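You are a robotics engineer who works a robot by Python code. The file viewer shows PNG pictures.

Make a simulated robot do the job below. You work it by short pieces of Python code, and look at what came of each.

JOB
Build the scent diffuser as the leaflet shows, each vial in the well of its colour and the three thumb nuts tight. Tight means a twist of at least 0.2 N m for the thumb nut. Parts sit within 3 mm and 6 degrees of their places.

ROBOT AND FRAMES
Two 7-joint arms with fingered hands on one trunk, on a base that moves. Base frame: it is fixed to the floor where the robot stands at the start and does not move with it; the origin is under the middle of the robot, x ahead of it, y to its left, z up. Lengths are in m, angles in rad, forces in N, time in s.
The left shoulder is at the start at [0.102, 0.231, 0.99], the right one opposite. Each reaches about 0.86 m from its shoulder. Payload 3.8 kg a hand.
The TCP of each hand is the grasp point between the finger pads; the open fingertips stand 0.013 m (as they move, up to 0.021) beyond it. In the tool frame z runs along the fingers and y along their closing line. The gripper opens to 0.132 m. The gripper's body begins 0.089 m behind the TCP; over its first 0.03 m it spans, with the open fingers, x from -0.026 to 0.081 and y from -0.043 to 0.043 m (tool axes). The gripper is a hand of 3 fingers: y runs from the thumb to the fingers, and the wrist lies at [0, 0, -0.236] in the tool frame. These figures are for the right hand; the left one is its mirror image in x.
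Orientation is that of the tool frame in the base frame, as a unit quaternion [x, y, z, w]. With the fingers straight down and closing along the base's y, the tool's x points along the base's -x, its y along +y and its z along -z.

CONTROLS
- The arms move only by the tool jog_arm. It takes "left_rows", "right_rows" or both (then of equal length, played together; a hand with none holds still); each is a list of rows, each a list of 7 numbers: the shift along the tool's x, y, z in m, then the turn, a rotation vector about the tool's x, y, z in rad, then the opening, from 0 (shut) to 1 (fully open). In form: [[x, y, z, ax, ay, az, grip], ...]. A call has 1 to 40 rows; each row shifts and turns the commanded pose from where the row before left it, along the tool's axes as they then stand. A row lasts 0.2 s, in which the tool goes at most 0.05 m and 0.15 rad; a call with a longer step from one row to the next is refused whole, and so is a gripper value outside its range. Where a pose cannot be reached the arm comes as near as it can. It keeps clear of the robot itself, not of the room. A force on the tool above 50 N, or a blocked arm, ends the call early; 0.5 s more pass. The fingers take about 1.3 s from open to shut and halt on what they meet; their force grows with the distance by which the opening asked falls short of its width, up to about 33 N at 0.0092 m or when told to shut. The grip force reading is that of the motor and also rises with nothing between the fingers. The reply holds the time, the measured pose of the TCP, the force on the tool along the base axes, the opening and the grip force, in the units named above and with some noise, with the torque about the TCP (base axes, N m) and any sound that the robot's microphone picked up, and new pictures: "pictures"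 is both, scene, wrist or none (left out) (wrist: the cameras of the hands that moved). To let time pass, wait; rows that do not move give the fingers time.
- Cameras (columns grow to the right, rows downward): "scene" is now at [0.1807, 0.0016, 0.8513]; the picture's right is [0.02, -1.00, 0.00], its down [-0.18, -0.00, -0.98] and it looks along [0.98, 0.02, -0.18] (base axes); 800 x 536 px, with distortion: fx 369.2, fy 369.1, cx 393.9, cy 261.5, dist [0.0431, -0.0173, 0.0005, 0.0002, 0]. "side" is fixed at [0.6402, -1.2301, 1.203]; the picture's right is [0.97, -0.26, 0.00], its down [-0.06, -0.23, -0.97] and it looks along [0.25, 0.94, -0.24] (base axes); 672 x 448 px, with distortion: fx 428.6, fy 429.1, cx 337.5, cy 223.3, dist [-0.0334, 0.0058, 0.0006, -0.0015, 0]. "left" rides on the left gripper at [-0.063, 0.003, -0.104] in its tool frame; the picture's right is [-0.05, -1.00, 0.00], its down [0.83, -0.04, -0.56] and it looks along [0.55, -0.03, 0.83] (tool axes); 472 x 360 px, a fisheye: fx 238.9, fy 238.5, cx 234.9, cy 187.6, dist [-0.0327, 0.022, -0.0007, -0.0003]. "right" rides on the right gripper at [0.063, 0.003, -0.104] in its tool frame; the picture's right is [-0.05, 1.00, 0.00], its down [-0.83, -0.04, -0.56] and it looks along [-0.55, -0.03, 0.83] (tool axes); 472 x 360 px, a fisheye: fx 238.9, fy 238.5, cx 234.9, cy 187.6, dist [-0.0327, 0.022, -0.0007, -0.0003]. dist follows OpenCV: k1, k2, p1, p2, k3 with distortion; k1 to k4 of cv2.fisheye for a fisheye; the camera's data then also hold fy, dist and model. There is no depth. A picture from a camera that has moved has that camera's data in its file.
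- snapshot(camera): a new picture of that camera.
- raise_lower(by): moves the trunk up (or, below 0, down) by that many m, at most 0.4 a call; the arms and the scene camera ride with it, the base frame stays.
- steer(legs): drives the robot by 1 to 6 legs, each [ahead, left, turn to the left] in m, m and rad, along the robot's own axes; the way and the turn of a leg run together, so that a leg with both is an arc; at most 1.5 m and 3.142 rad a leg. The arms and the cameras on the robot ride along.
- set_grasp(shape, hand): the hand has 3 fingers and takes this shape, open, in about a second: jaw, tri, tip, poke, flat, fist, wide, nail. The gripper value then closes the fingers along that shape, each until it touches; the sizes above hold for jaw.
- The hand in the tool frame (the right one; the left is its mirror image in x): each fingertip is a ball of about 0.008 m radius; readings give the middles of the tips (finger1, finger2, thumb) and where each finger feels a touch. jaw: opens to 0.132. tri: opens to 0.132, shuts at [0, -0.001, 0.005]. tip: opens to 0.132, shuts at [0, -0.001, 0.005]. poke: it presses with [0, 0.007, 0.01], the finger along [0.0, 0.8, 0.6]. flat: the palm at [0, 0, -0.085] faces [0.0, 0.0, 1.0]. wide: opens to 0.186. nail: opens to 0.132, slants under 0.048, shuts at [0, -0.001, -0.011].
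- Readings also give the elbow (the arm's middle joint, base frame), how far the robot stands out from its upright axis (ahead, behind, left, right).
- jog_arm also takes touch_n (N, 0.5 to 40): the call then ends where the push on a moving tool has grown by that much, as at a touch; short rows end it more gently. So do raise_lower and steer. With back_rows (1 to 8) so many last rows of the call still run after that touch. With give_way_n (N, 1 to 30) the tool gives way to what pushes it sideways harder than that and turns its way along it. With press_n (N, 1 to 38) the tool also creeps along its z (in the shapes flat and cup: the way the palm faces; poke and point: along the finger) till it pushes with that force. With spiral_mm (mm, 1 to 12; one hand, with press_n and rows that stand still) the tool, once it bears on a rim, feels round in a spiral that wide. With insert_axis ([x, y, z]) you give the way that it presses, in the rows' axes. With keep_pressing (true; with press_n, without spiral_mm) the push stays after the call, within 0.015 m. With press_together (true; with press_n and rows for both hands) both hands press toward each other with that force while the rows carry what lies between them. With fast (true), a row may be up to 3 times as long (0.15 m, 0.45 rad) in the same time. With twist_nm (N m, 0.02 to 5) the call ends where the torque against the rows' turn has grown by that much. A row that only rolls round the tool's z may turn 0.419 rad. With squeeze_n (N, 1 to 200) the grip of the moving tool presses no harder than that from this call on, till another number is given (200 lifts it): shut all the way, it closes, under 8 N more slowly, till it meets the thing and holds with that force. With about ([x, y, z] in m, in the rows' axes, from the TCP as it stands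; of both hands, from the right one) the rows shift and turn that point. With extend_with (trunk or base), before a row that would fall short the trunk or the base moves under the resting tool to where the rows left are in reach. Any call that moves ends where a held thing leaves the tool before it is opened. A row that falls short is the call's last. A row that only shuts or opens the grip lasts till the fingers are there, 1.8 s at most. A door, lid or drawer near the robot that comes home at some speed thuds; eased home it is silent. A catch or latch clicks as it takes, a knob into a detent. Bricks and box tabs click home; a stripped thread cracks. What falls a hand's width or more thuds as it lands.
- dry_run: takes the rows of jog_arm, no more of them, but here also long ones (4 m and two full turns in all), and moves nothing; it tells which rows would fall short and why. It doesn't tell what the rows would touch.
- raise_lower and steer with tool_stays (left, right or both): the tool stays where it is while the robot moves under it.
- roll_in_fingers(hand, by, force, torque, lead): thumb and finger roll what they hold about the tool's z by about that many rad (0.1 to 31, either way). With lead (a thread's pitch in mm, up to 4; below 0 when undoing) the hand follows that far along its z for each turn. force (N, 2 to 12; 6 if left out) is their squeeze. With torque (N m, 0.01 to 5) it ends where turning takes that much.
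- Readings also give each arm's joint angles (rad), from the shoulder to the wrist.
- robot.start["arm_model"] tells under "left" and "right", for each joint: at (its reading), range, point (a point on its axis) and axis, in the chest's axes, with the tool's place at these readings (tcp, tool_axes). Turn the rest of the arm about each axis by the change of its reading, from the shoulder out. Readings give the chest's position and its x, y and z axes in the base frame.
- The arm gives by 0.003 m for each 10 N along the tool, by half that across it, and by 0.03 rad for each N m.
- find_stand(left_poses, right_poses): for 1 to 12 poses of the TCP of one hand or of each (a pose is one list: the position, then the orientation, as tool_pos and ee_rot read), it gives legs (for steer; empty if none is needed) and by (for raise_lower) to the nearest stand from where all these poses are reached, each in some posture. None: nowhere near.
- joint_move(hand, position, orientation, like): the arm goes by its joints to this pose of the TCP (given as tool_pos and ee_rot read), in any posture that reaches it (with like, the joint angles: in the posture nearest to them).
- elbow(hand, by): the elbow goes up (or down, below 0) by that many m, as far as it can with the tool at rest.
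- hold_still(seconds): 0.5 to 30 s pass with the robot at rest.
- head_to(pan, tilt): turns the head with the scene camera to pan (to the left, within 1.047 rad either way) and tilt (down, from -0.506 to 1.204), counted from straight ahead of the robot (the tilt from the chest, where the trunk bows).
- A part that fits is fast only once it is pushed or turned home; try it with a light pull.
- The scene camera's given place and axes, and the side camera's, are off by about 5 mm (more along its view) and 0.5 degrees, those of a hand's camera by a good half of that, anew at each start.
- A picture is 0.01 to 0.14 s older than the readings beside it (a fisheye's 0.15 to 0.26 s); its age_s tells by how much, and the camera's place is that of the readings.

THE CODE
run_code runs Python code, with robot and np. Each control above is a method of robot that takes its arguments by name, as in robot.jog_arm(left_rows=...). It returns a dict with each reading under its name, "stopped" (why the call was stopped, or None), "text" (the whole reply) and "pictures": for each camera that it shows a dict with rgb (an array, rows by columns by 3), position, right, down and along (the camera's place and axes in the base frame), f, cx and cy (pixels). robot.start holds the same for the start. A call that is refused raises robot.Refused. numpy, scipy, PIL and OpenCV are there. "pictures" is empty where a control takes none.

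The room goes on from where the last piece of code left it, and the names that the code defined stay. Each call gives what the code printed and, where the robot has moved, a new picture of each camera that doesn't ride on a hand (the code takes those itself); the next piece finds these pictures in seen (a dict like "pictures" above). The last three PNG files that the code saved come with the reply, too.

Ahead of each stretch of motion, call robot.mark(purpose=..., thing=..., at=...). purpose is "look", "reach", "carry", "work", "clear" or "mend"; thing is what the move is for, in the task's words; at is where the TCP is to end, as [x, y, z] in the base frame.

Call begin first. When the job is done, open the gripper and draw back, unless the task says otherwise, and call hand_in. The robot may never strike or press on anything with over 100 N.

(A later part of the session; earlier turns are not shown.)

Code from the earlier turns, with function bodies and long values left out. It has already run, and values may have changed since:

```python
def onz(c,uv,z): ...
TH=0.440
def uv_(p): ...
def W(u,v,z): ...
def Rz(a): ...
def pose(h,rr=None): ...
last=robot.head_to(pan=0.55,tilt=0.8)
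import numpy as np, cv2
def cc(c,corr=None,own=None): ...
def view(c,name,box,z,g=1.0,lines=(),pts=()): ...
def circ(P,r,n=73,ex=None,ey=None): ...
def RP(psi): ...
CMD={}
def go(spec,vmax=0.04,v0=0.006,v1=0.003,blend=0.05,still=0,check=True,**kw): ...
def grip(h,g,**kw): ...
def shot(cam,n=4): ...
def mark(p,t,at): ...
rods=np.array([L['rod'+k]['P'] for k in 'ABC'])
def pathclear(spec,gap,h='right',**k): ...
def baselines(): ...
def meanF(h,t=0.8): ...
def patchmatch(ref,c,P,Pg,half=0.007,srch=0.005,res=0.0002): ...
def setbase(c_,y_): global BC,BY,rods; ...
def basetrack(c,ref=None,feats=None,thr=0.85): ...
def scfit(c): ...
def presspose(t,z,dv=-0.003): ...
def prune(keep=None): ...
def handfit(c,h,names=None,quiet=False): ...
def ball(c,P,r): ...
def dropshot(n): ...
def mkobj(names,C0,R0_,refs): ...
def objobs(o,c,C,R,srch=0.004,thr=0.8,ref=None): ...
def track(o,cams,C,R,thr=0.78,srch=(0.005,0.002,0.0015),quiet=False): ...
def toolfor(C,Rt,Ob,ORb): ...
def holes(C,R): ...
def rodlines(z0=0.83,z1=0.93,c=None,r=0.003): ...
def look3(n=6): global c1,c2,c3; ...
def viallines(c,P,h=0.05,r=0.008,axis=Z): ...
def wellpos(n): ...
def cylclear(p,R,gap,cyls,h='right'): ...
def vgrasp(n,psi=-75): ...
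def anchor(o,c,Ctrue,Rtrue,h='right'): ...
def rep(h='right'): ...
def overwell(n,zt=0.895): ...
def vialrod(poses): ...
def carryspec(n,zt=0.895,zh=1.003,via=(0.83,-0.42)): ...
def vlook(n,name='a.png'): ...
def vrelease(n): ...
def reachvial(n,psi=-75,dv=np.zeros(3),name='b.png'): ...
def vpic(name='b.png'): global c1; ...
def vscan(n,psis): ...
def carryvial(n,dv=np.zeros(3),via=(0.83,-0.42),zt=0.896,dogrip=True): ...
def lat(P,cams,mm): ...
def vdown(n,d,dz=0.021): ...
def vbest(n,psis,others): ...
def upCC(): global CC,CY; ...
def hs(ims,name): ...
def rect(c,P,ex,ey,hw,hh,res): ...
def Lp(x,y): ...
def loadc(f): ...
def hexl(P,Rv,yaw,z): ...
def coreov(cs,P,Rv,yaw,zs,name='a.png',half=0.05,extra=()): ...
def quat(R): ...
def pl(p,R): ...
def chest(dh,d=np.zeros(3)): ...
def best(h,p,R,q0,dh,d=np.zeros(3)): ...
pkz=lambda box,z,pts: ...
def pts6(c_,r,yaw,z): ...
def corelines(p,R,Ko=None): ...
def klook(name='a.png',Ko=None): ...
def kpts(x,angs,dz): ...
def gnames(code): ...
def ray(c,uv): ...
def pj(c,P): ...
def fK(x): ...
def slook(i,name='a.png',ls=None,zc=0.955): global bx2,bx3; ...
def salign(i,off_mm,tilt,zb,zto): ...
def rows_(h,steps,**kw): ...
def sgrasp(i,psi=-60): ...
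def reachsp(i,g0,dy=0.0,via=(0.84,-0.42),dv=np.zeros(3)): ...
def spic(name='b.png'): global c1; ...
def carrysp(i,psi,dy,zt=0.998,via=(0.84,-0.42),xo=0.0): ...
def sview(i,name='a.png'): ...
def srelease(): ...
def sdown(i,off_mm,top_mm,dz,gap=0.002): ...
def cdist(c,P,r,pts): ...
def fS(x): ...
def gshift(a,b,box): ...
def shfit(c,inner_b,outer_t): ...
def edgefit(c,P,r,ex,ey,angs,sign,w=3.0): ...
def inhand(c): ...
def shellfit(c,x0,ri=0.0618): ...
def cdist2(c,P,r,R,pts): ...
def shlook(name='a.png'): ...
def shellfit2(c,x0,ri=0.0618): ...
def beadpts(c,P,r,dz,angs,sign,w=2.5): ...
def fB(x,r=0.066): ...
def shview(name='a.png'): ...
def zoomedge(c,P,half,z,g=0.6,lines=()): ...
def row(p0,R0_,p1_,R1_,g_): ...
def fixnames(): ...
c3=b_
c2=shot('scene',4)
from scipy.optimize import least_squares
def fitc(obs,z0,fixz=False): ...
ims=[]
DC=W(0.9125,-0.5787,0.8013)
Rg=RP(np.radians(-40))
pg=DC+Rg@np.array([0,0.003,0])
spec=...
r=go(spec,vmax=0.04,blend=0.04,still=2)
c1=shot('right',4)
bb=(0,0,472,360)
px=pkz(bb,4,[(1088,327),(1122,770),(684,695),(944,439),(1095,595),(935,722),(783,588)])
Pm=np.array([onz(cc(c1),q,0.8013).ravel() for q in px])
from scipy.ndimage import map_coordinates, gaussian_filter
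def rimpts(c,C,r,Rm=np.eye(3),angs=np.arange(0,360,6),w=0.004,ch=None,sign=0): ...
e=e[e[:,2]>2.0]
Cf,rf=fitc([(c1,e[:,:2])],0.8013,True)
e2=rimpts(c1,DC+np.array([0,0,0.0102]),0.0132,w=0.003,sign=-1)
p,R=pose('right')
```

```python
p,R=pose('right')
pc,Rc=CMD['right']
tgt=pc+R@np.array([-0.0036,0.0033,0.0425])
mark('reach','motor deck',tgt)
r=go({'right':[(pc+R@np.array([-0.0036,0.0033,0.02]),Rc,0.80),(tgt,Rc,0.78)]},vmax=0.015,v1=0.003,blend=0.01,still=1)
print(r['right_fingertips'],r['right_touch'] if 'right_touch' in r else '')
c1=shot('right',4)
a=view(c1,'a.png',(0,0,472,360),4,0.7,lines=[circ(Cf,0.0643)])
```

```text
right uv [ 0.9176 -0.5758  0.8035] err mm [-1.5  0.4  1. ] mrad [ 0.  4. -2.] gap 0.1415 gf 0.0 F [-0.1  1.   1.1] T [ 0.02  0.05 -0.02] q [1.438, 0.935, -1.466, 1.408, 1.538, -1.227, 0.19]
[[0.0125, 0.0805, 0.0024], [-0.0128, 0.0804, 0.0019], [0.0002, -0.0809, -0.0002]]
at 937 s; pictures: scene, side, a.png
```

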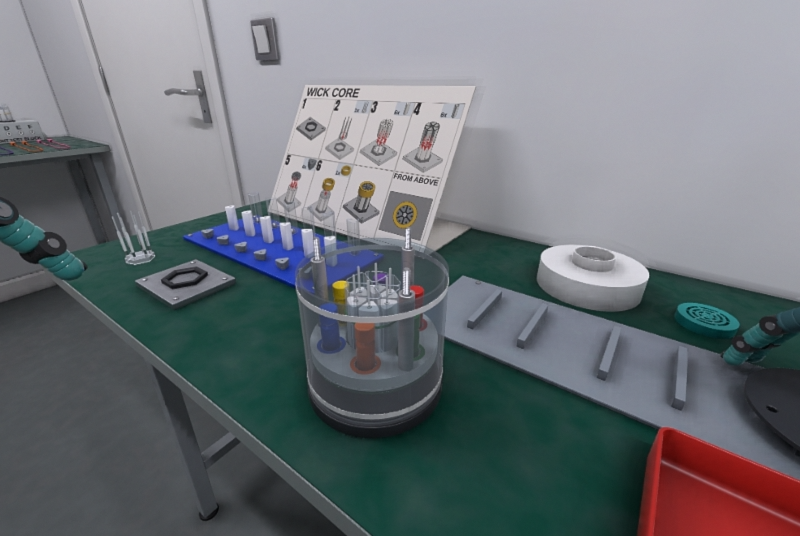

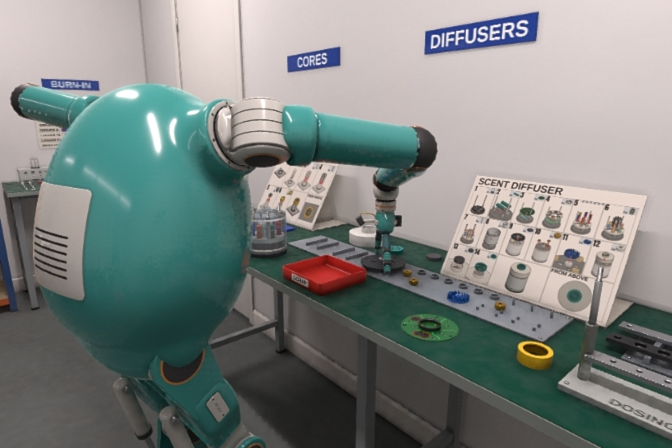

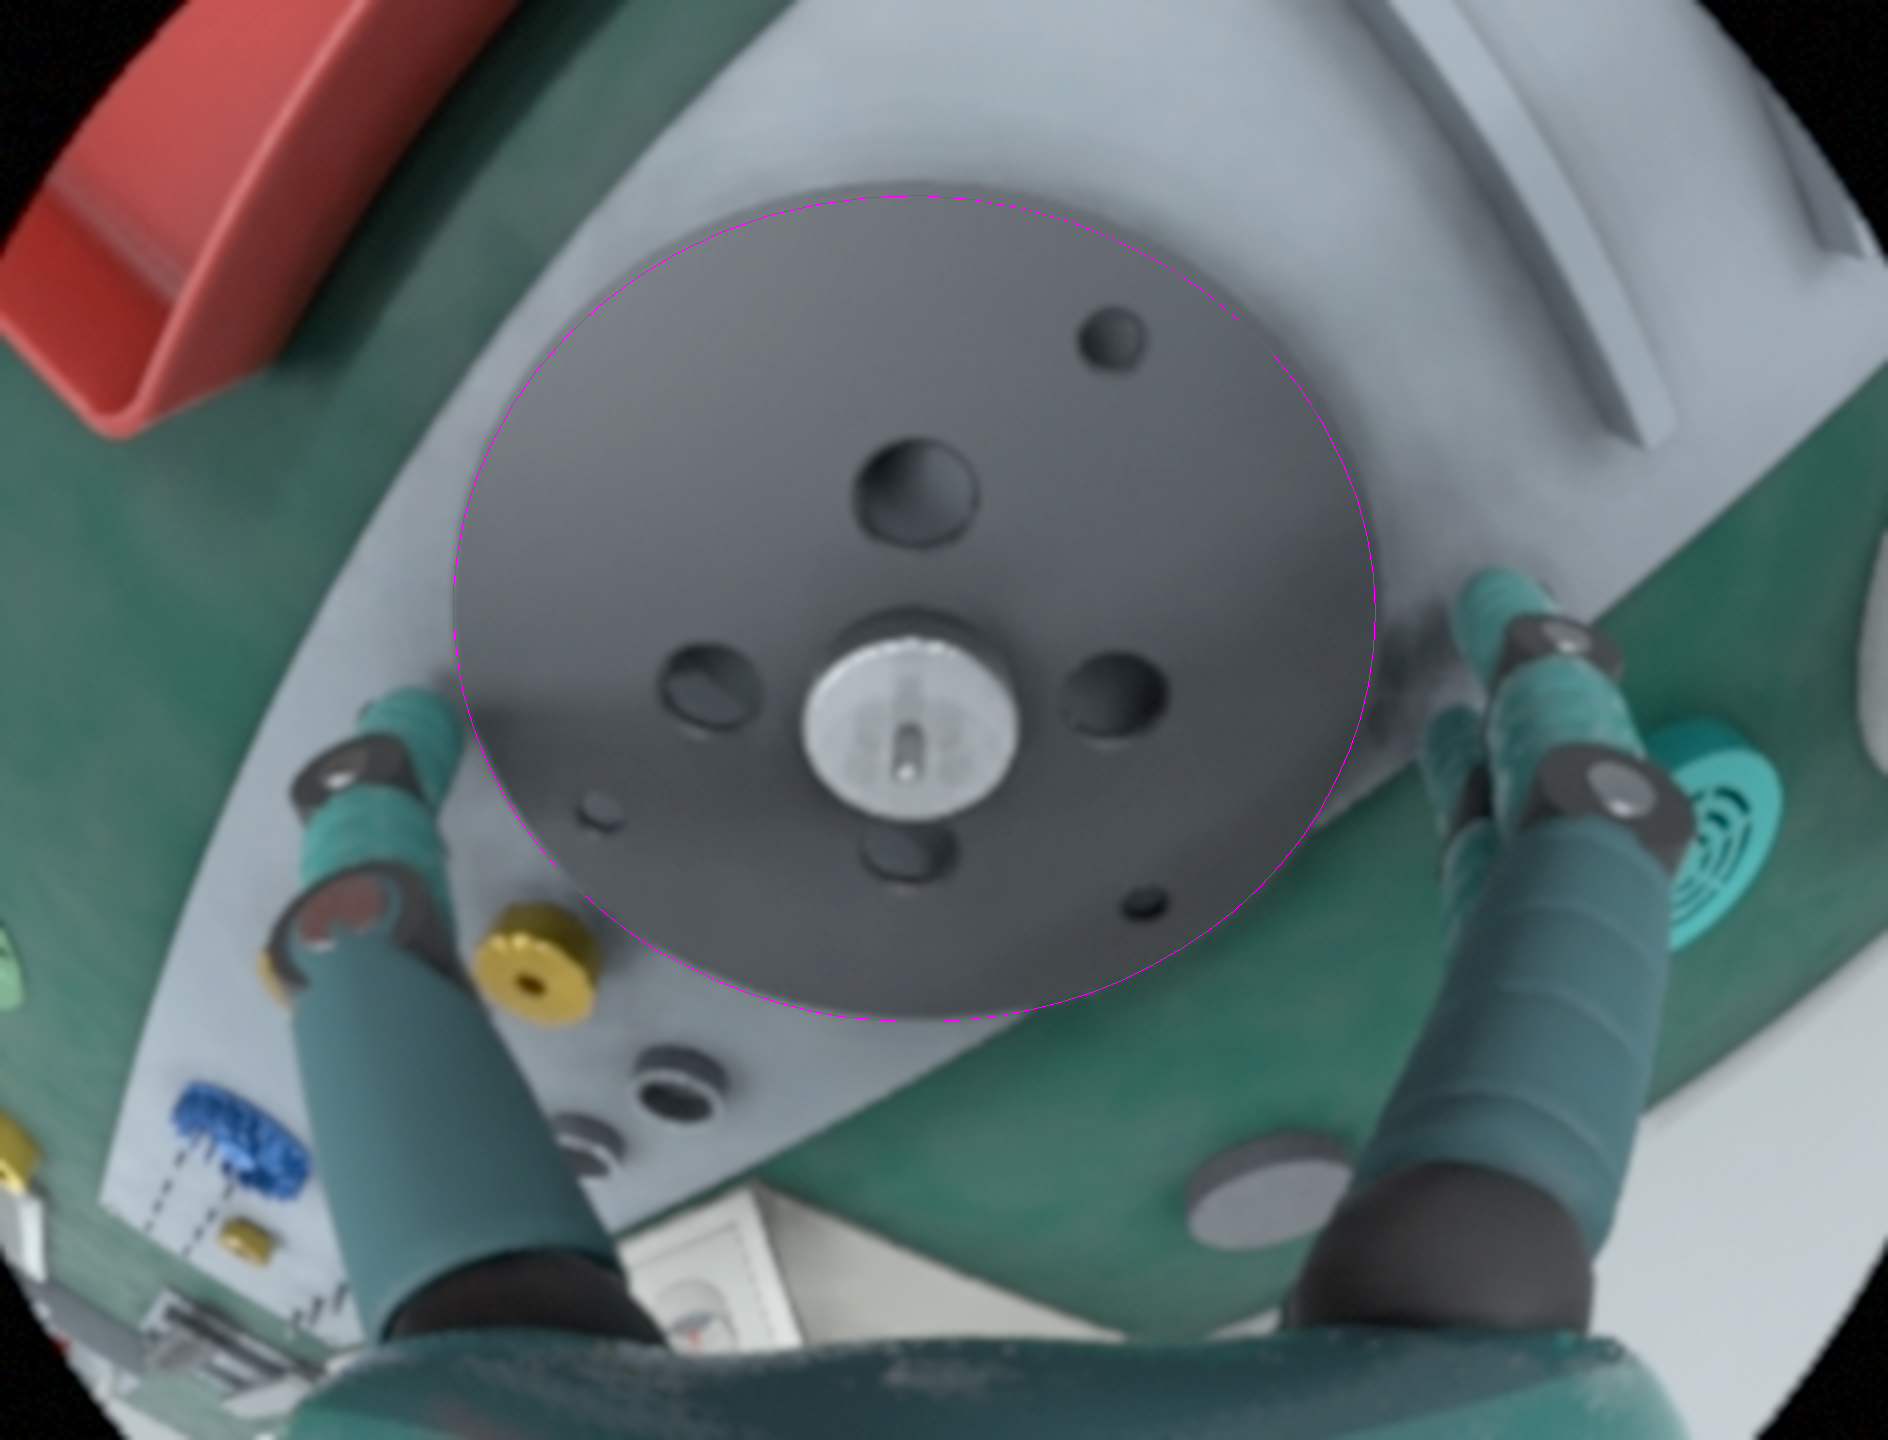

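```python
DM={'A':(-0.0178,0.0489,0),'B':(0.052,0,0),'C':(-0.0178,-0.0489,0),'v1':(-0.0191,0.0191,0),'v2':(0.0191,0.0191,0),'v3':(0.0191,-0.0191,0),'v4':(-0.0191,-0.0191,0),'m':(0,0,0.0102)}
DM={k:np.array(v,float) for k,v in DM.items()}
from scipy.spatial.transform import Rotation as Rot_
def posefit(obs,model,C0,R0,tilt=True,wz=0):
    def f(x):
        Rm=Rot_.from_rotvec([x[3],x[4],x[5]] if tilt else [0,0,x[5]]).as_matrix()@R0
        e=[]
        for c,d in obs:
            for k,q in d.items():
                e+=list(pj(c,C0+x[:3]+Rm@model[k])[0]-np.array(q))
        return np.array(e+[x[3]*3,x[4]*3,x[2]*wz])
    s=least_squares(f,np.zeros(6),x_scale=[1e-3]*3+[1e-2]*3)
    x=s.x; Rm=Rot_.from_rotvec([x[3],x[4],x[5]] if tilt else [0,0,x[5]]).as_matrix()@R0
    C=C0+x[:3]
    print('C',uv_(C).round(4),'rot deg (u,v,z)',np.degrees(Rot_.from_matrix(Rz(-TH)@Rm).as_rotvec()).round(2),'res',s.fun[:-3].round(1))
    return C,Rm
px=pkz(bb,4,[(1112,340),(1145,904),(600,811),(916,492),(1114,695),(710,688),(910,728)])
Cd,Rd=posefit([(c1,dict(zip(['A','B','C','v1','v2','v4','m'],px)))],DM,DC,Rz(TH),tilt=False)
p,R=pose('right'); print('deck in tool',R.T@(Cd-p))
c1b=shot('right',4)
e=rimpts(c1b,Cd,0.0648,w=0.003); e=e[e[:,2]>2.0]
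Cf2,rf=fitc([(c1b,e[:,:2])],Cd[2],True); print(R.T@(Cf2-p))
```

```text
C [ 0.9136 -0.5773  0.8006] rot deg (u,v,z) [0.   0.   0.24] res [ 0.2 -0.3 -0.2 -1.  -0.4  0.2 -0.1  0.5  0.2  0.1  0.2 -0.5 -0.   0.8]
deck in tool [ 0.0022 -0.0038  0.0029]
uv [ 0.9141 -0.5776  0.8006] r 0.0652 rms 0.00035
[ 0.0016 -0.0037  0.0029]
at 942 s; pictures: none, as the robot has not moved
```

```python
r=grip('right',0,squeeze_n=12)
print(last['right_fingertips'],last.get('right_touch'))
pc,Rc=CMD['right']
mark('carry','motor deck',W(0.7360,-0.2290,0.914))
r=go({'right':[(pc+np.array([0,0,0.03]),Rc,0)]},vmax=0.012,v0=0.003,still=2)
print(r['right_fingertips'],r.get('right_touch'),r.get('right_mean force'))
c1=shot('right',4)
a=view(c1,'a.png',(0,0,472,360),4,0.7)
```

```text
* right_touch : [[0.011, 0.0582, 0.0031], [-0.01, 0.0565, 0.0033], [0.001, -0.0701, 0.001]]
right uv [ 0.9175 -0.5761  0.8038] err mm [-1.6  0.1  1.3] mrad [ 0.  4. -2.] gap 0.1171 gf 11.5 F [ 0.1 -0.5  1.8] T [-0.01  0.05  0.  ] q [1.44, 0.935, -1.466, 1.408, 1.538, -1.227, 0.19]
[[0.0117, 0.0642, 0.0052], [-0.0128, 0.063, 0.005], [-0.0002, -0.077, 0.0025]] [[0.011, 0.0582, 0.0031], [-0.01, 0.0565, 0.0033], [0.001, -0.0701, 0.001]]
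  * right_touch : [[0.0116, 0.0573, 0.0027], [-0.0094, 0.057, 0.0033], [-0.0004, -0.071, 0.0022]]
right uv [ 0.9182 -0.5752  0.8329] err mm [-1.   1.   0.4] mrad [ 0.  4. -2.] gap 0.1178 gf 12.0 F [ 0.   0.3 -0.3] T [-0.03  0.01  0.  ] q [1.477, 0.967, -1.442, 1.447, 1.56, -1.278, 0.201]
[[0.012, 0.0633, 0.0044], [-0.0121, 0.0625, 0.005], [0.0, -0.0772, 0.0034]] [[0.0116, 0.0573, 0.0027], [-0.0094, 0.057, 0.0033], [-0.0004, -0.071, 0.0022]] [-0.29, -0.05, -0.62]
at 950 s; pictures: scene, side, a.png
```

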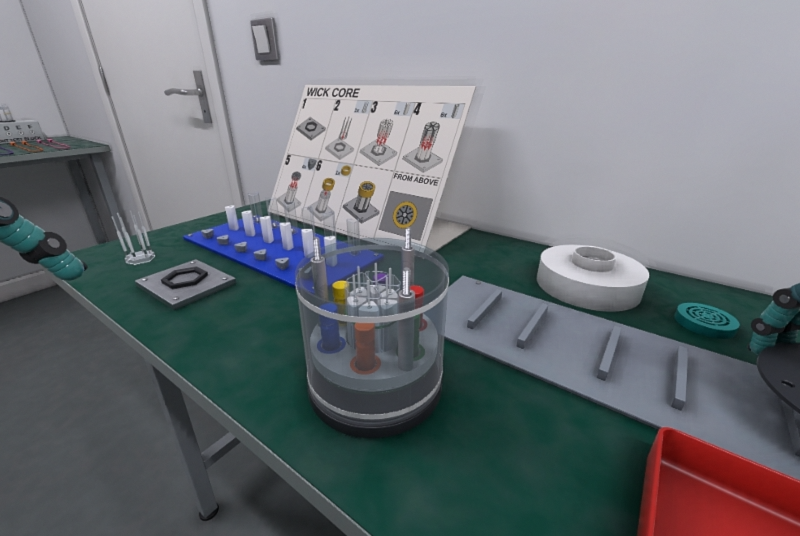

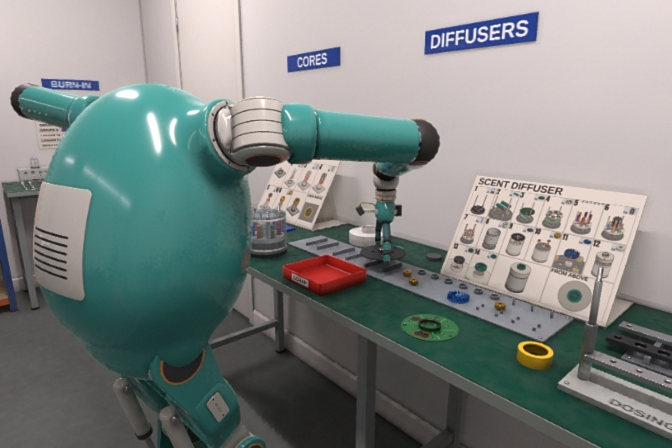

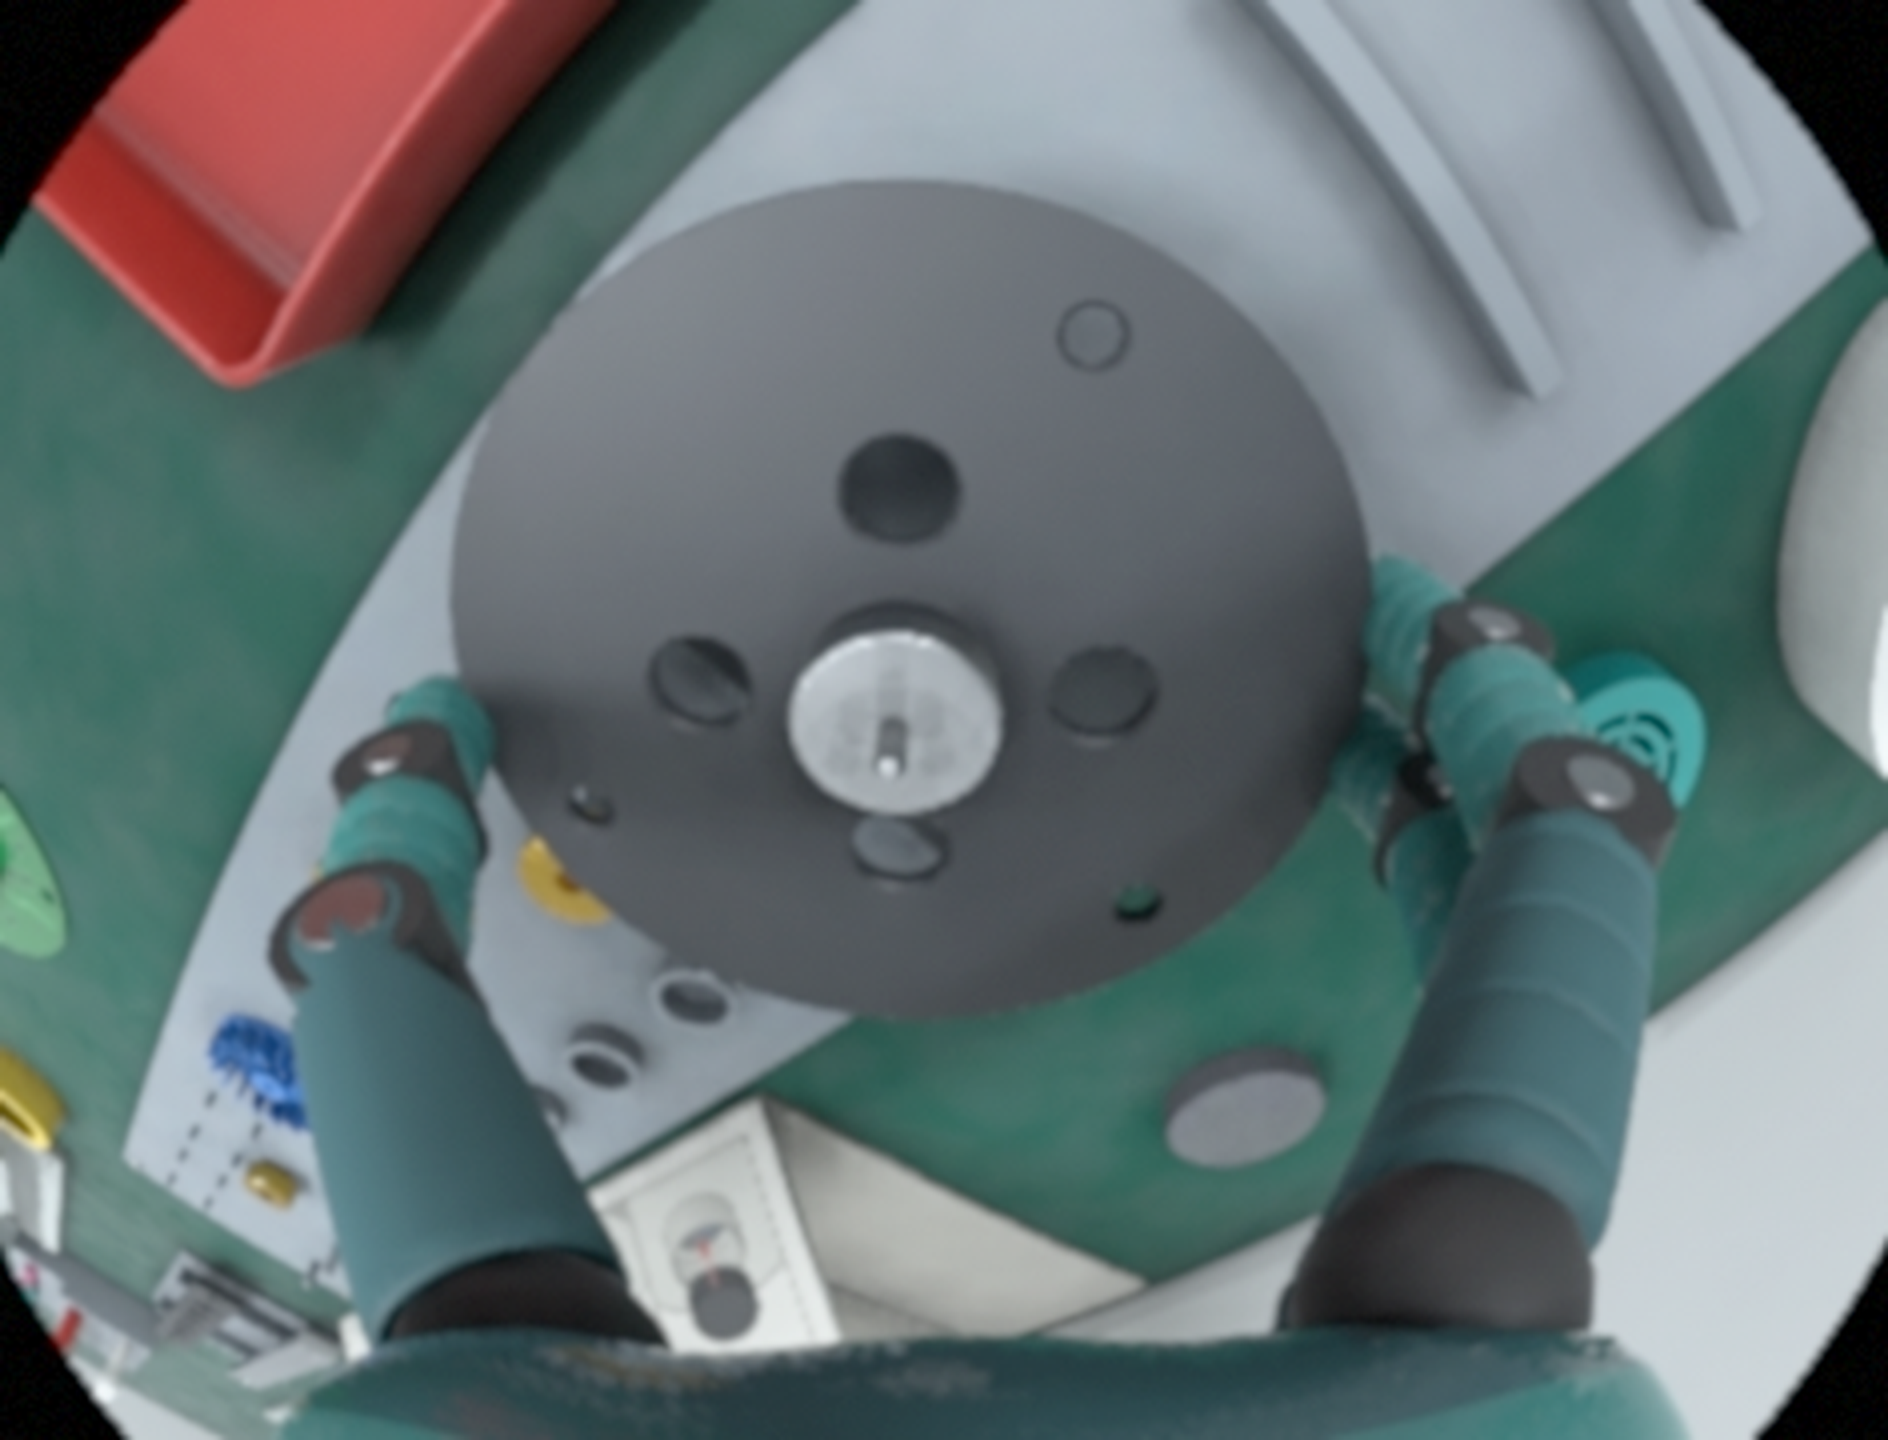

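```python
p,R=pose('right')
px=pkz(bb,4,[(1093,335),(1137,901),(591,804),(899,488),(1103,693),(700,681),(895,722)])
Cd,Rd=posefit([(c1,dict(zip(['A','B','C','v1','v2','v4','m'],px)))],DM,p+R@np.array([0.002,-0.004,0.003]),Rz(TH),tilt=True)
Od=R.T@(Cd-p); ORd=R.T@Rd
print('deck in tool',Od)
Cd0,Rd0=posefit([(c1,dict(zip(['A','B','C','v1','v2','v4','m'],px)))],DM,p+R@np.array([0.002,-0.004,0.003]),Rz(TH),tilt=False)
print(R.T@(Cd0-p))
Od=R.T@(Cd0-p); ORd=R.T@Rd0
# rod frame
RT=np.array([[r_[0],r_[1],0.930] for r_ in rods])
def rigid2(model,pts):
    m=np.array(model)[:,:2]; q=np.array(pts)[:,:2]
    a=m-m.mean(0); b=q-q.mean(0)
    ang=np.arctan2((a[:,0]*b[:,1]-a[:,1]*b[:,0]).sum(),(a*b).sum())
    t=q.mean(0)-(Rz(ang)[:2,:2]@m.mean(0))
    return np.array([t[0],t[1],0]),ang,(q-(m@Rz(ang)[:2,:2].T+t))
AC,AY,res=rigid2([DM['A'],DM['B'],DM['C']],RT)
print(uv_(AC),np.degrees(AY-TH),res*1000)
Rt=Rz(AY)@ORd.T
pt=AC+np.array([0,0,0.946])-Rt@Od
print(uv_(pt))
pc,Rc=CMD['right']
spec={'right':[(pc+np.array([0,0,0.06]),Rc,0),(W(0.84,-0.44,0.965),Rt,0),(pt+np.array([0,0,0.02]),Rt,0),(pt,Rt,0)]}
r=go(spec,vmax=0.035,v1=0.004,blend=0.05,still=2)
look3()
p,R=pose('right')
Cn=p+R@Od; Rn=R@ORd
ln=[circ(Cn+Rn@DM[k],0.004) for k in 'ABC']+[circ(q,0.003) for q in RT]+[np.array([q,q+[0,0,0.016]]) for q in RT]
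a=view(c1,'a.png',(90,30,380,280),6,0.7,lines=ln)
a=view(c2,'b.png',(285,195,465,300),10,0.7,lines=ln)
q=pj(c3,AC+np.array([0,0,0.935]))[0]
a=view(c3,'c.png',(int(q[0])-60,int(q[1])-35,int(q[0])+60,int(q[1])+35),14,0.7,lines=ln)
```

```text
C [ 0.9124 -0.5759  0.8297] rot deg (u,v,z) [ 0.29 -1.8   0.51] res [ 0.2 -0.4 -0.3  0.1  0.2  0.3  0.2  0.1 -0.3 -0.3  0.3 -0.3 -0.3  0.4]
deck in tool [ 0.0039 -0.0043  0.0033]
C [ 0.9123 -0.5758  0.8299] rot deg (u,v,z) [0.   0.   0.29] res [ 0.7 -0.3 -0.8 -1.3 -0.4  0.9  0.4  0.3 -0.4 -0.8 -0.1  0.2  0.2  0.8]
[ 0.004  -0.0043  0.0031]
[ 0.7349 -0.2307  0.    ] -1.500000000000037 [[ 0.019  -0.0309]
 [-0.0091 -0.004 ]
 [-0.0099  0.035 ]]
[ 0.7408 -0.2302  0.949 ]
  * right_touch : [[0.0104, 0.0569, 0.0032], [-0.0099, 0.0566, 0.0026], [-0.0007, -0.0714, 0.0028]]
right uv [ 0.7384 -0.2299  0.9486] err mm [-2.4  0.3 -0.4] mrad [3. 5. 5.] gap 0.1177 gf 11.9 F [ 0.1 -0.6 -0.8] T [-0.01  0.   -0.02] q [1.894, 0.138, -1.375, 1.051, 1.686, -1.499, 0.726]
at 961 s; pictures: scene, side, a.png, b.png, c.png
```

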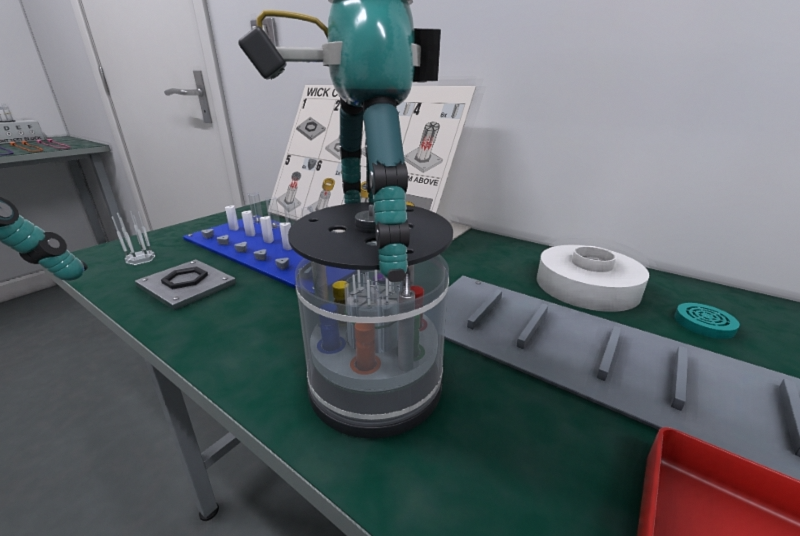

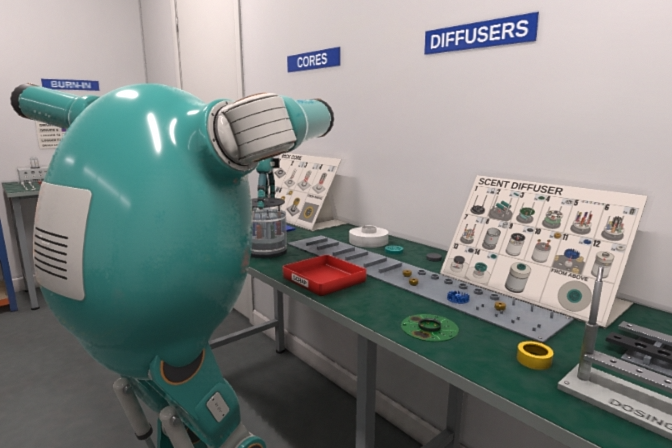

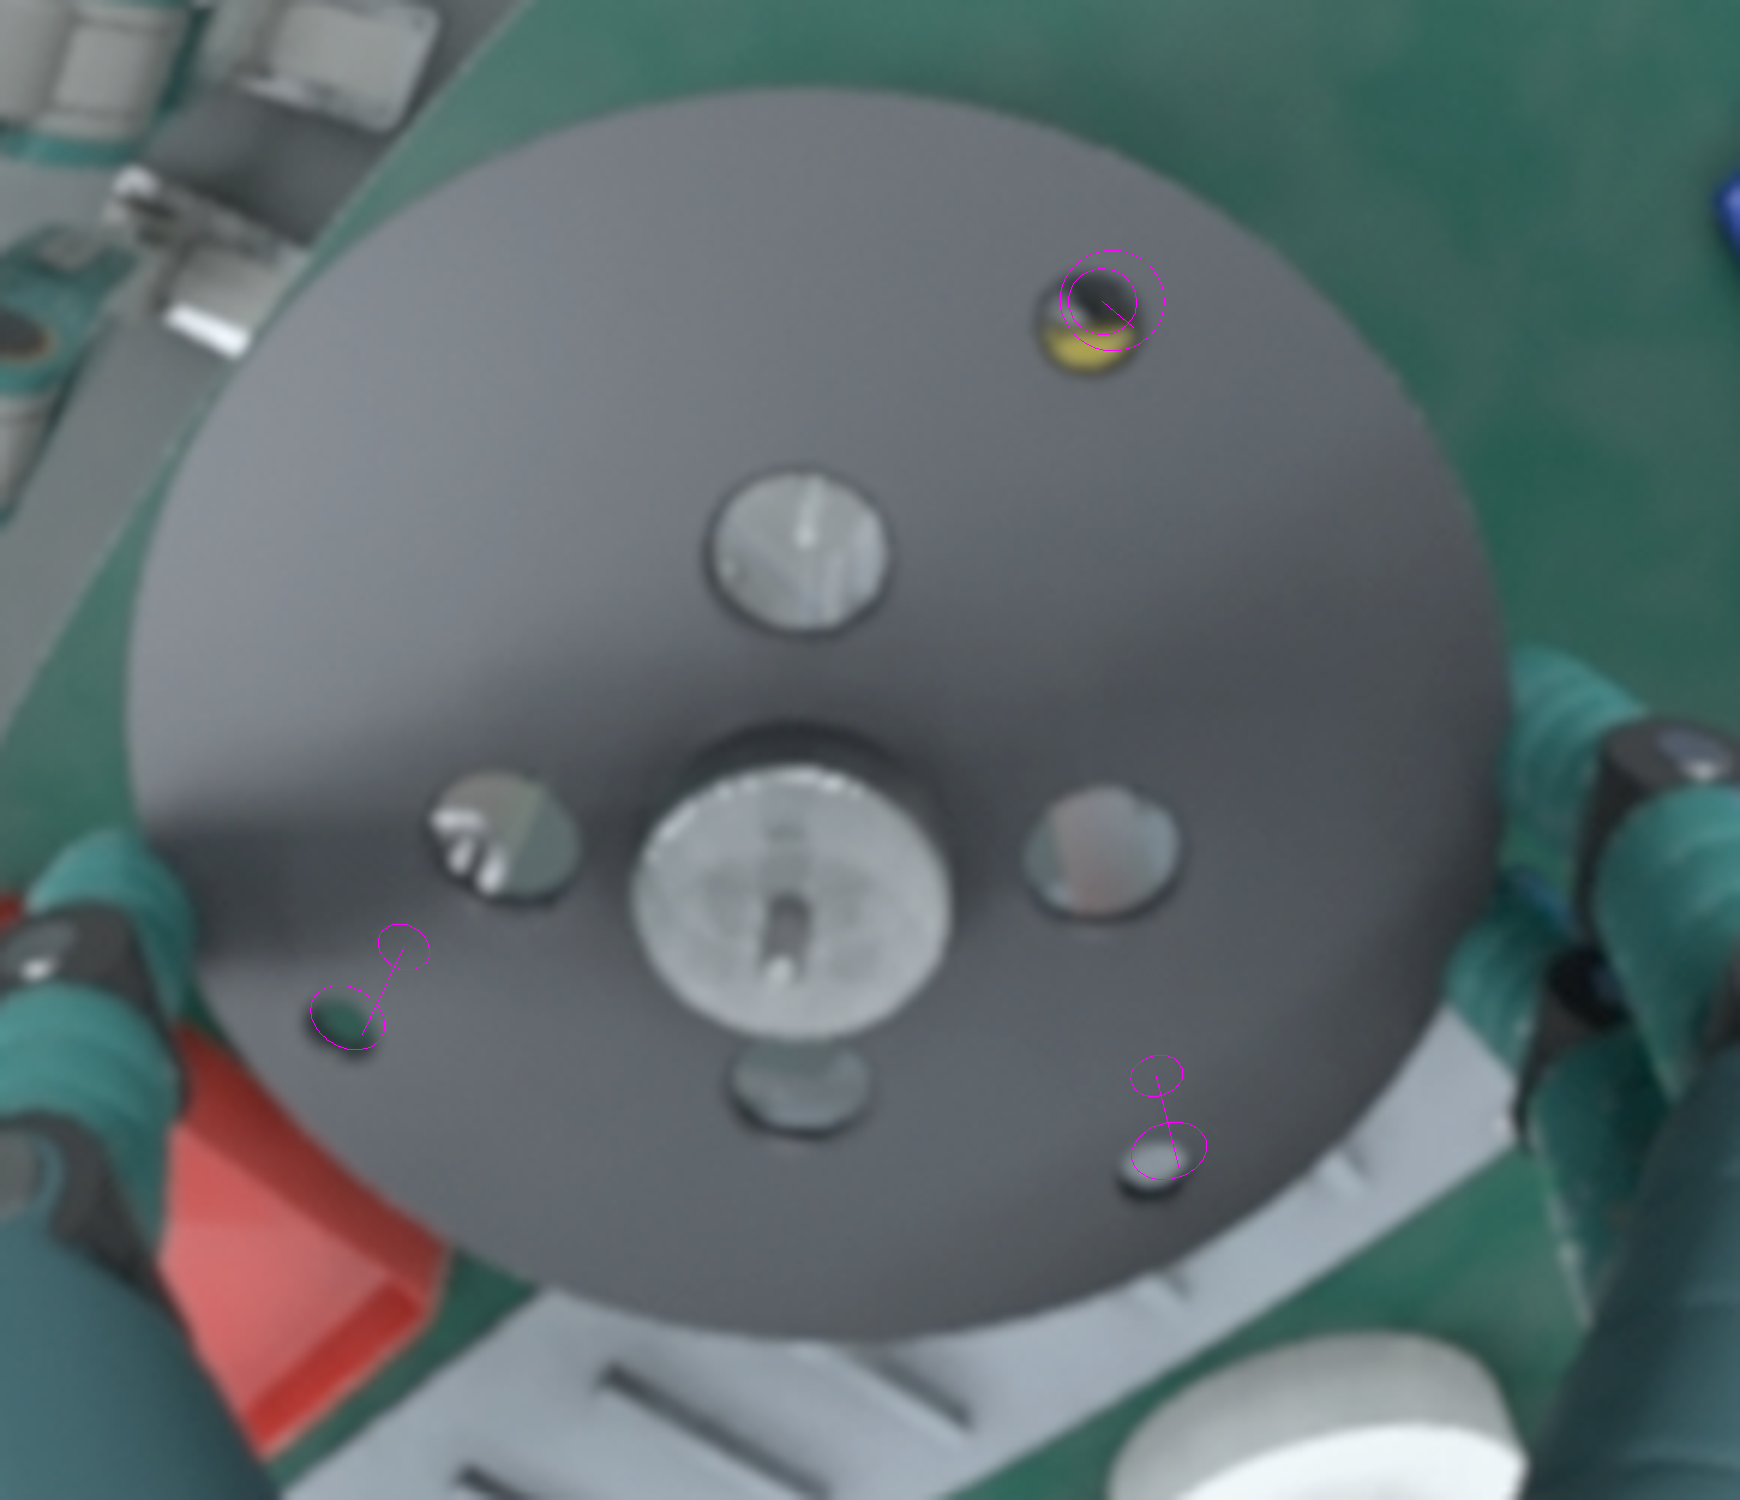

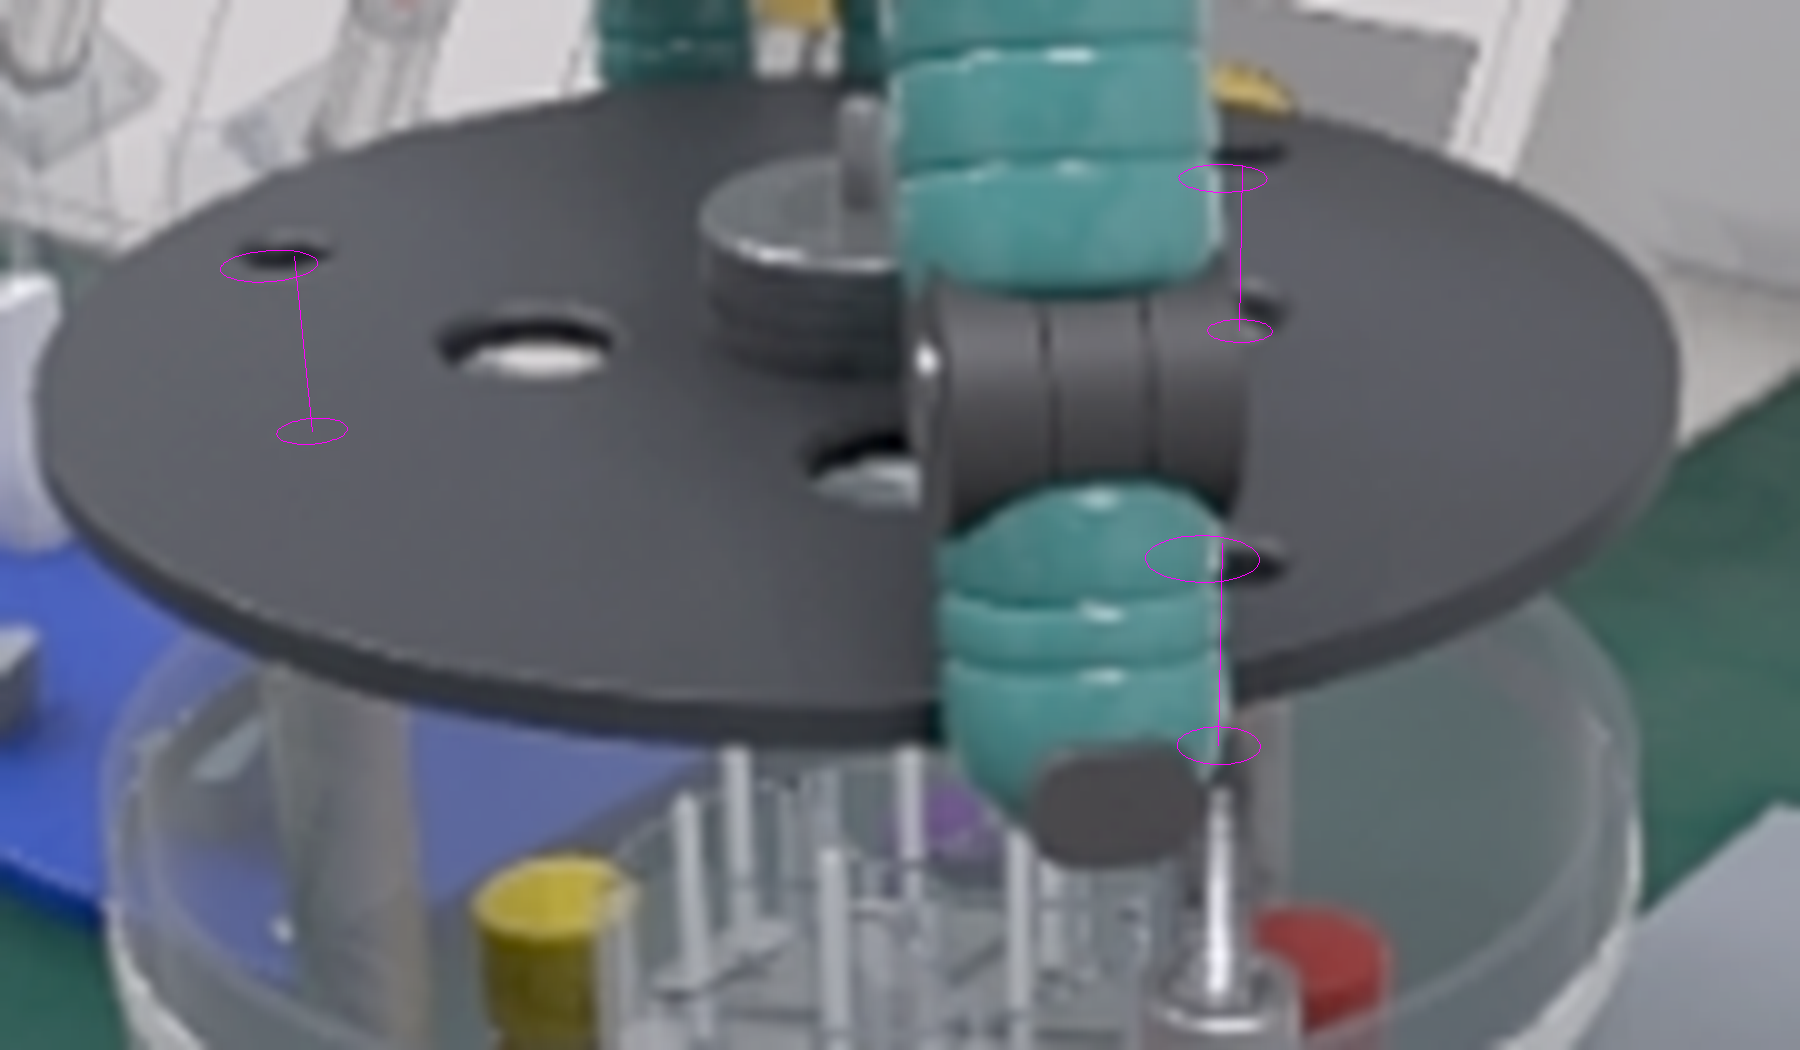

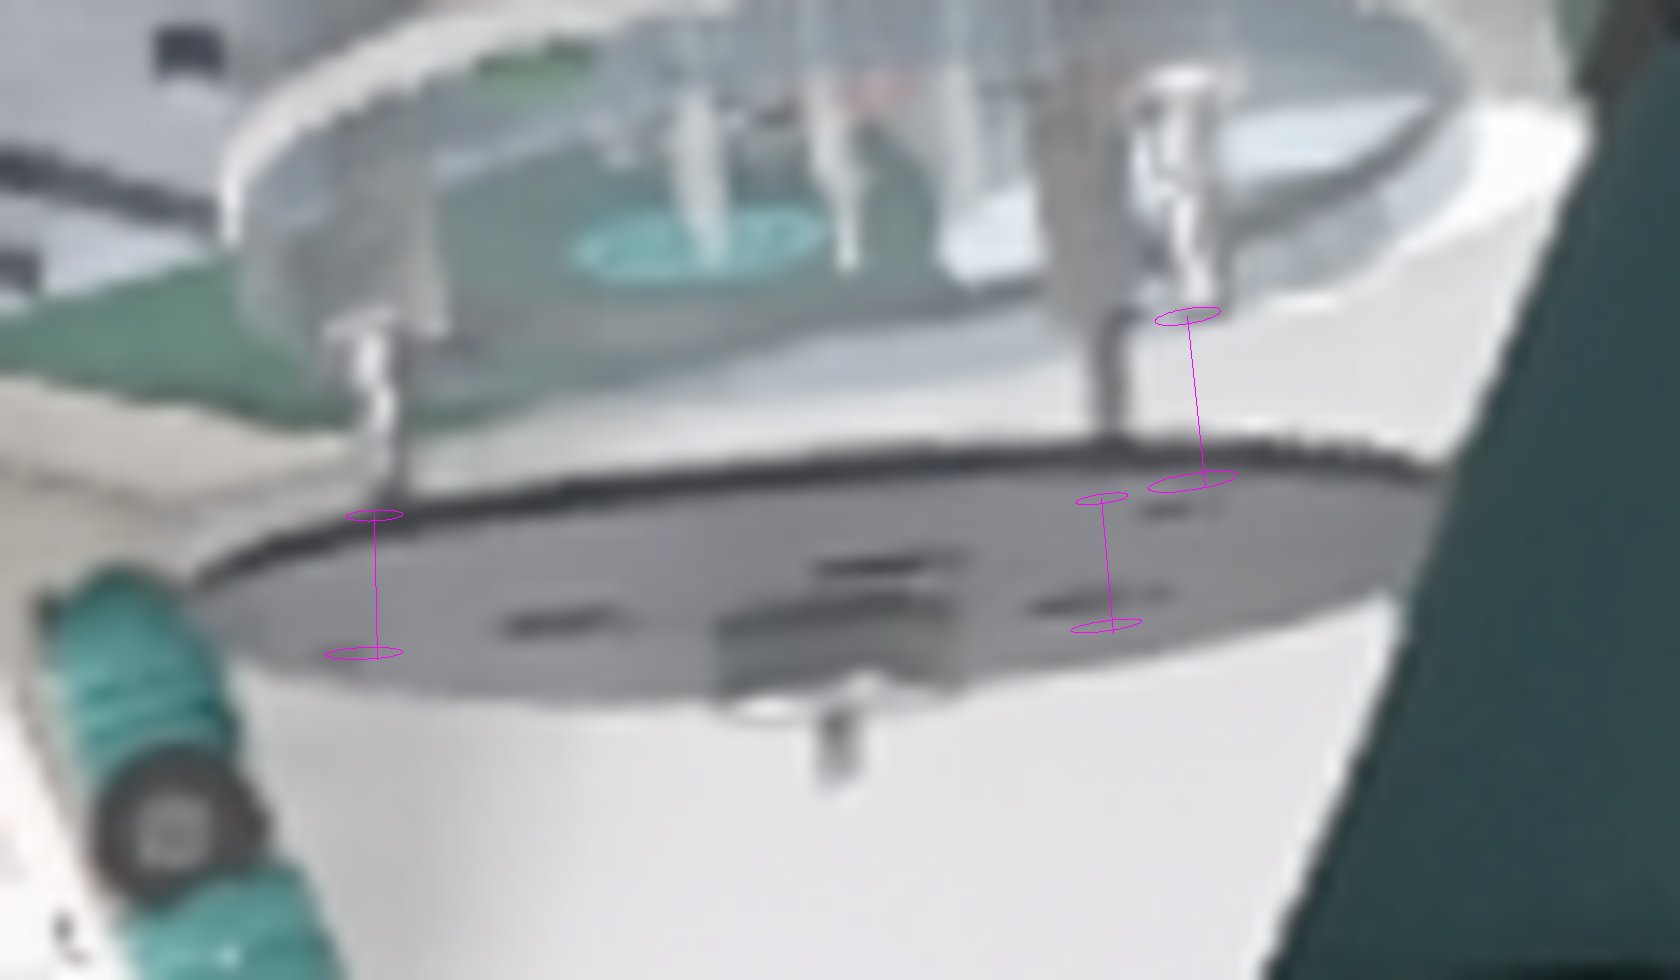

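```python
print(last['right_fingertips'])
DM['s']=np.array([0,0,0.0182]); 
b1=(90,30,380,280)
o1=dict(zip(['A','B','C','v1','v2','v4','m'],pkz(b1,6,[(1089,323),(1154,1170),(343,1025),(798,551),(1103,854),(504,840),(791,902)])))
p,R=pose('right')
Cd,Rd=posefit([(c1,o1)],DM,Cn,Rn,tilt=True); print(R.T@(Cd-p))
e=rimpts(c1,Cd,0.065,Rd,w=0.003); e1=e[(e[:,2]>2.5)&(abs(e[:,4]-0.065)<0.0012)]
print(len(e),len(e1),((e1[:,4]-0.065)*1000).round(1))
b2_=(285,195,465,300)
o2=dict(zip(['A','v1','s'],pkz(b2_,10,[(283,257),(528,348),(860,100)])))
rim_s=pkz(b2_,10,[(37,395),(62,320),(150,240),(300,170),(480,115),(1350,138),(1500,200),(1630,290),(1680,380),(1640,480),(1500,570),(1300,655),(900,706),(700,700),(450,668),(250,598),(90,490)])
def rimres(c,px,C,Rm,r,dz=0):
    cv=pj(c,circ(C+Rm[:,2]*dz,r,361,Rm[:,0],Rm[:,1]))
    out=[]
    for q in px:
        d=np.linalg.norm(cv-q,axis=1); i=int(np.argmin(d[:-1])); t=cv[(i+1)%360]-cv[(i-1)%360]; t/=np.linalg.norm(t)
        out.append((q-cv[i])@np.array([t[1],-t[0]]))
    return out
b3=(int(q[0])-60,int(q[1])-35,int(q[0])+60,int(q[1])+35)
o3=dict(zip(['A','s'],pkz(b3,14,[(1178,511),(838,783)])))
rod3=pkz(b3,14,[(1200,312)])[0]
off3=np.array([1.0,-0.6])
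rodA1=pkz(b1,6,[(1102,298)])[0]
def fj(x,ret=False):
    C=Cd+x[:3]; Rm=Rot_.from_rotvec(x[3:6]).as_matrix()@Rd
    dc=x[6:9]
    e=[]
    for k,q_ in o1.items(): e+=list(pj(c1,C+dc+Rm@DM[k])[0]-q_)
    e+=list(0.6*np.array(rimres(c1,e1[:,:2],C+dc,Rm,x[9])))
    e+=list(pj(c1,RT[0]+dc)[0]-rodA1)
    for k,q_ in o2.items(): e+=list(pj(c2,C+Rm@DM[k])[0]-q_)
    e+=rimres(c2,rim_s,C,Rm,x[9])
    for k,q_ in o3.items(): e+=list(0.7*(pj(c3,C+Rm@DM[k])[0]+off3-q_))
    e+=list(dc/0.004)
    if ret: return C,Rm,np.array(e)
    return np.array(e)
s=least_squares(fj,np.r_[np.zeros(9),0.065],x_scale=[1e-3]*3+[1e-2]*3+[1e-3]*4)
Cw,Rw,e=fj(s.x,True)
print(e.round(1)); print('r',s.x[9],'dc',uv_(s.x[6:9]))
print('deck',uv_(Cw).round(4),'rot',np.degrees(Rot_.from_matrix(Rz(-TH)@Rw).as_rotvec()).round(2))
for k,t in zip('ABC',RT): print(k,(uv_(Cw+Rw@DM[k])-uv_(t)).round(4))
```

```text
[[0.012, 0.0621, 0.0052], [-0.0116, 0.061, 0.006], [0.0003, -0.0781, 0.0015]]
C [ 0.7328 -0.2329  0.9446] rot deg (u,v,z) [ 0.02 -1.55 -1.14] res [-0.2 -0.3  0.  -0.1 -0.1  0.1  0.3  0.3 -0.2  0.2  0.1 -0.3  0.   0.2]
[ 0.0021 -0.0059  0.0041]
60 51 [ 0.3  0.4  0.5  0.6  0.6  0.5 -0.8  0.7  0.9  0.4  0.5  0.2  0.3  0.2  0.2  0.1 -0.1 -0.1 -0.  -0.2 -0.1 -0.3 -0.2 -0.   0.8 -0.   0.2  0.4  0.4  0.5  0.6
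  0.8  0.1  0.7  0.8  0.9  0.7  0.8  1.   0.7 -0.  -0.  -0.1  0.   0.1  0.2  0.  -0.   0.1  0.3  0.5]
[ 0.4 -0.6  0.6  0.2 -0.5  0.7 -0.1  0.8  0.4  1.  -0.5  0.5 -0.2  1.6 -0.2 -0.3 -0.2 -0.2 -0.2 -0.1  1.1 -0.2 -0.5 -0.1 -0.3 -0.  -0.2 -0.1 -0.2  0.   0.1
  0.2  0.1  0.4  0.4  0.5  0.6  0.4 -0.4  0.5  0.3  0.2  0.2  0.1 -0.1 -0.2  0.1 -0.4 -0.5 -0.6 -0.6 -0.7 -0.8 -0.7 -0.3 -0.4 -0.3 -0.4 -0.5 -0.5 -0.3 -0.3
 -0.3 -0.3 -0.4  0.2  0.1  0.4 -0.   0.1 -0.4  0.3  1.3  0.1 -0.2 -0.2  0.  -0.5  0.4  1.2  1.2 -0.  -0.4  0.4 -0.9 -0.6 -0.2 -0.2  0.9  1.5  0.3 -0.8  0.6
 -0.3 -0.   0.  -0.1]
r 0.06456422336576509 dc [-0.0001  0.0002 -0.0004]
deck [ 0.7327 -0.2328  0.9465] rot [ 1.06 -0.73 -0.94]
A [-0.0027 -0.0022  0.0172]
B [-0.0022 -0.0016  0.0172]
C [-0.0018 -0.0023  0.0154]
at 961 s; pictures: none, as the robot has not moved
```

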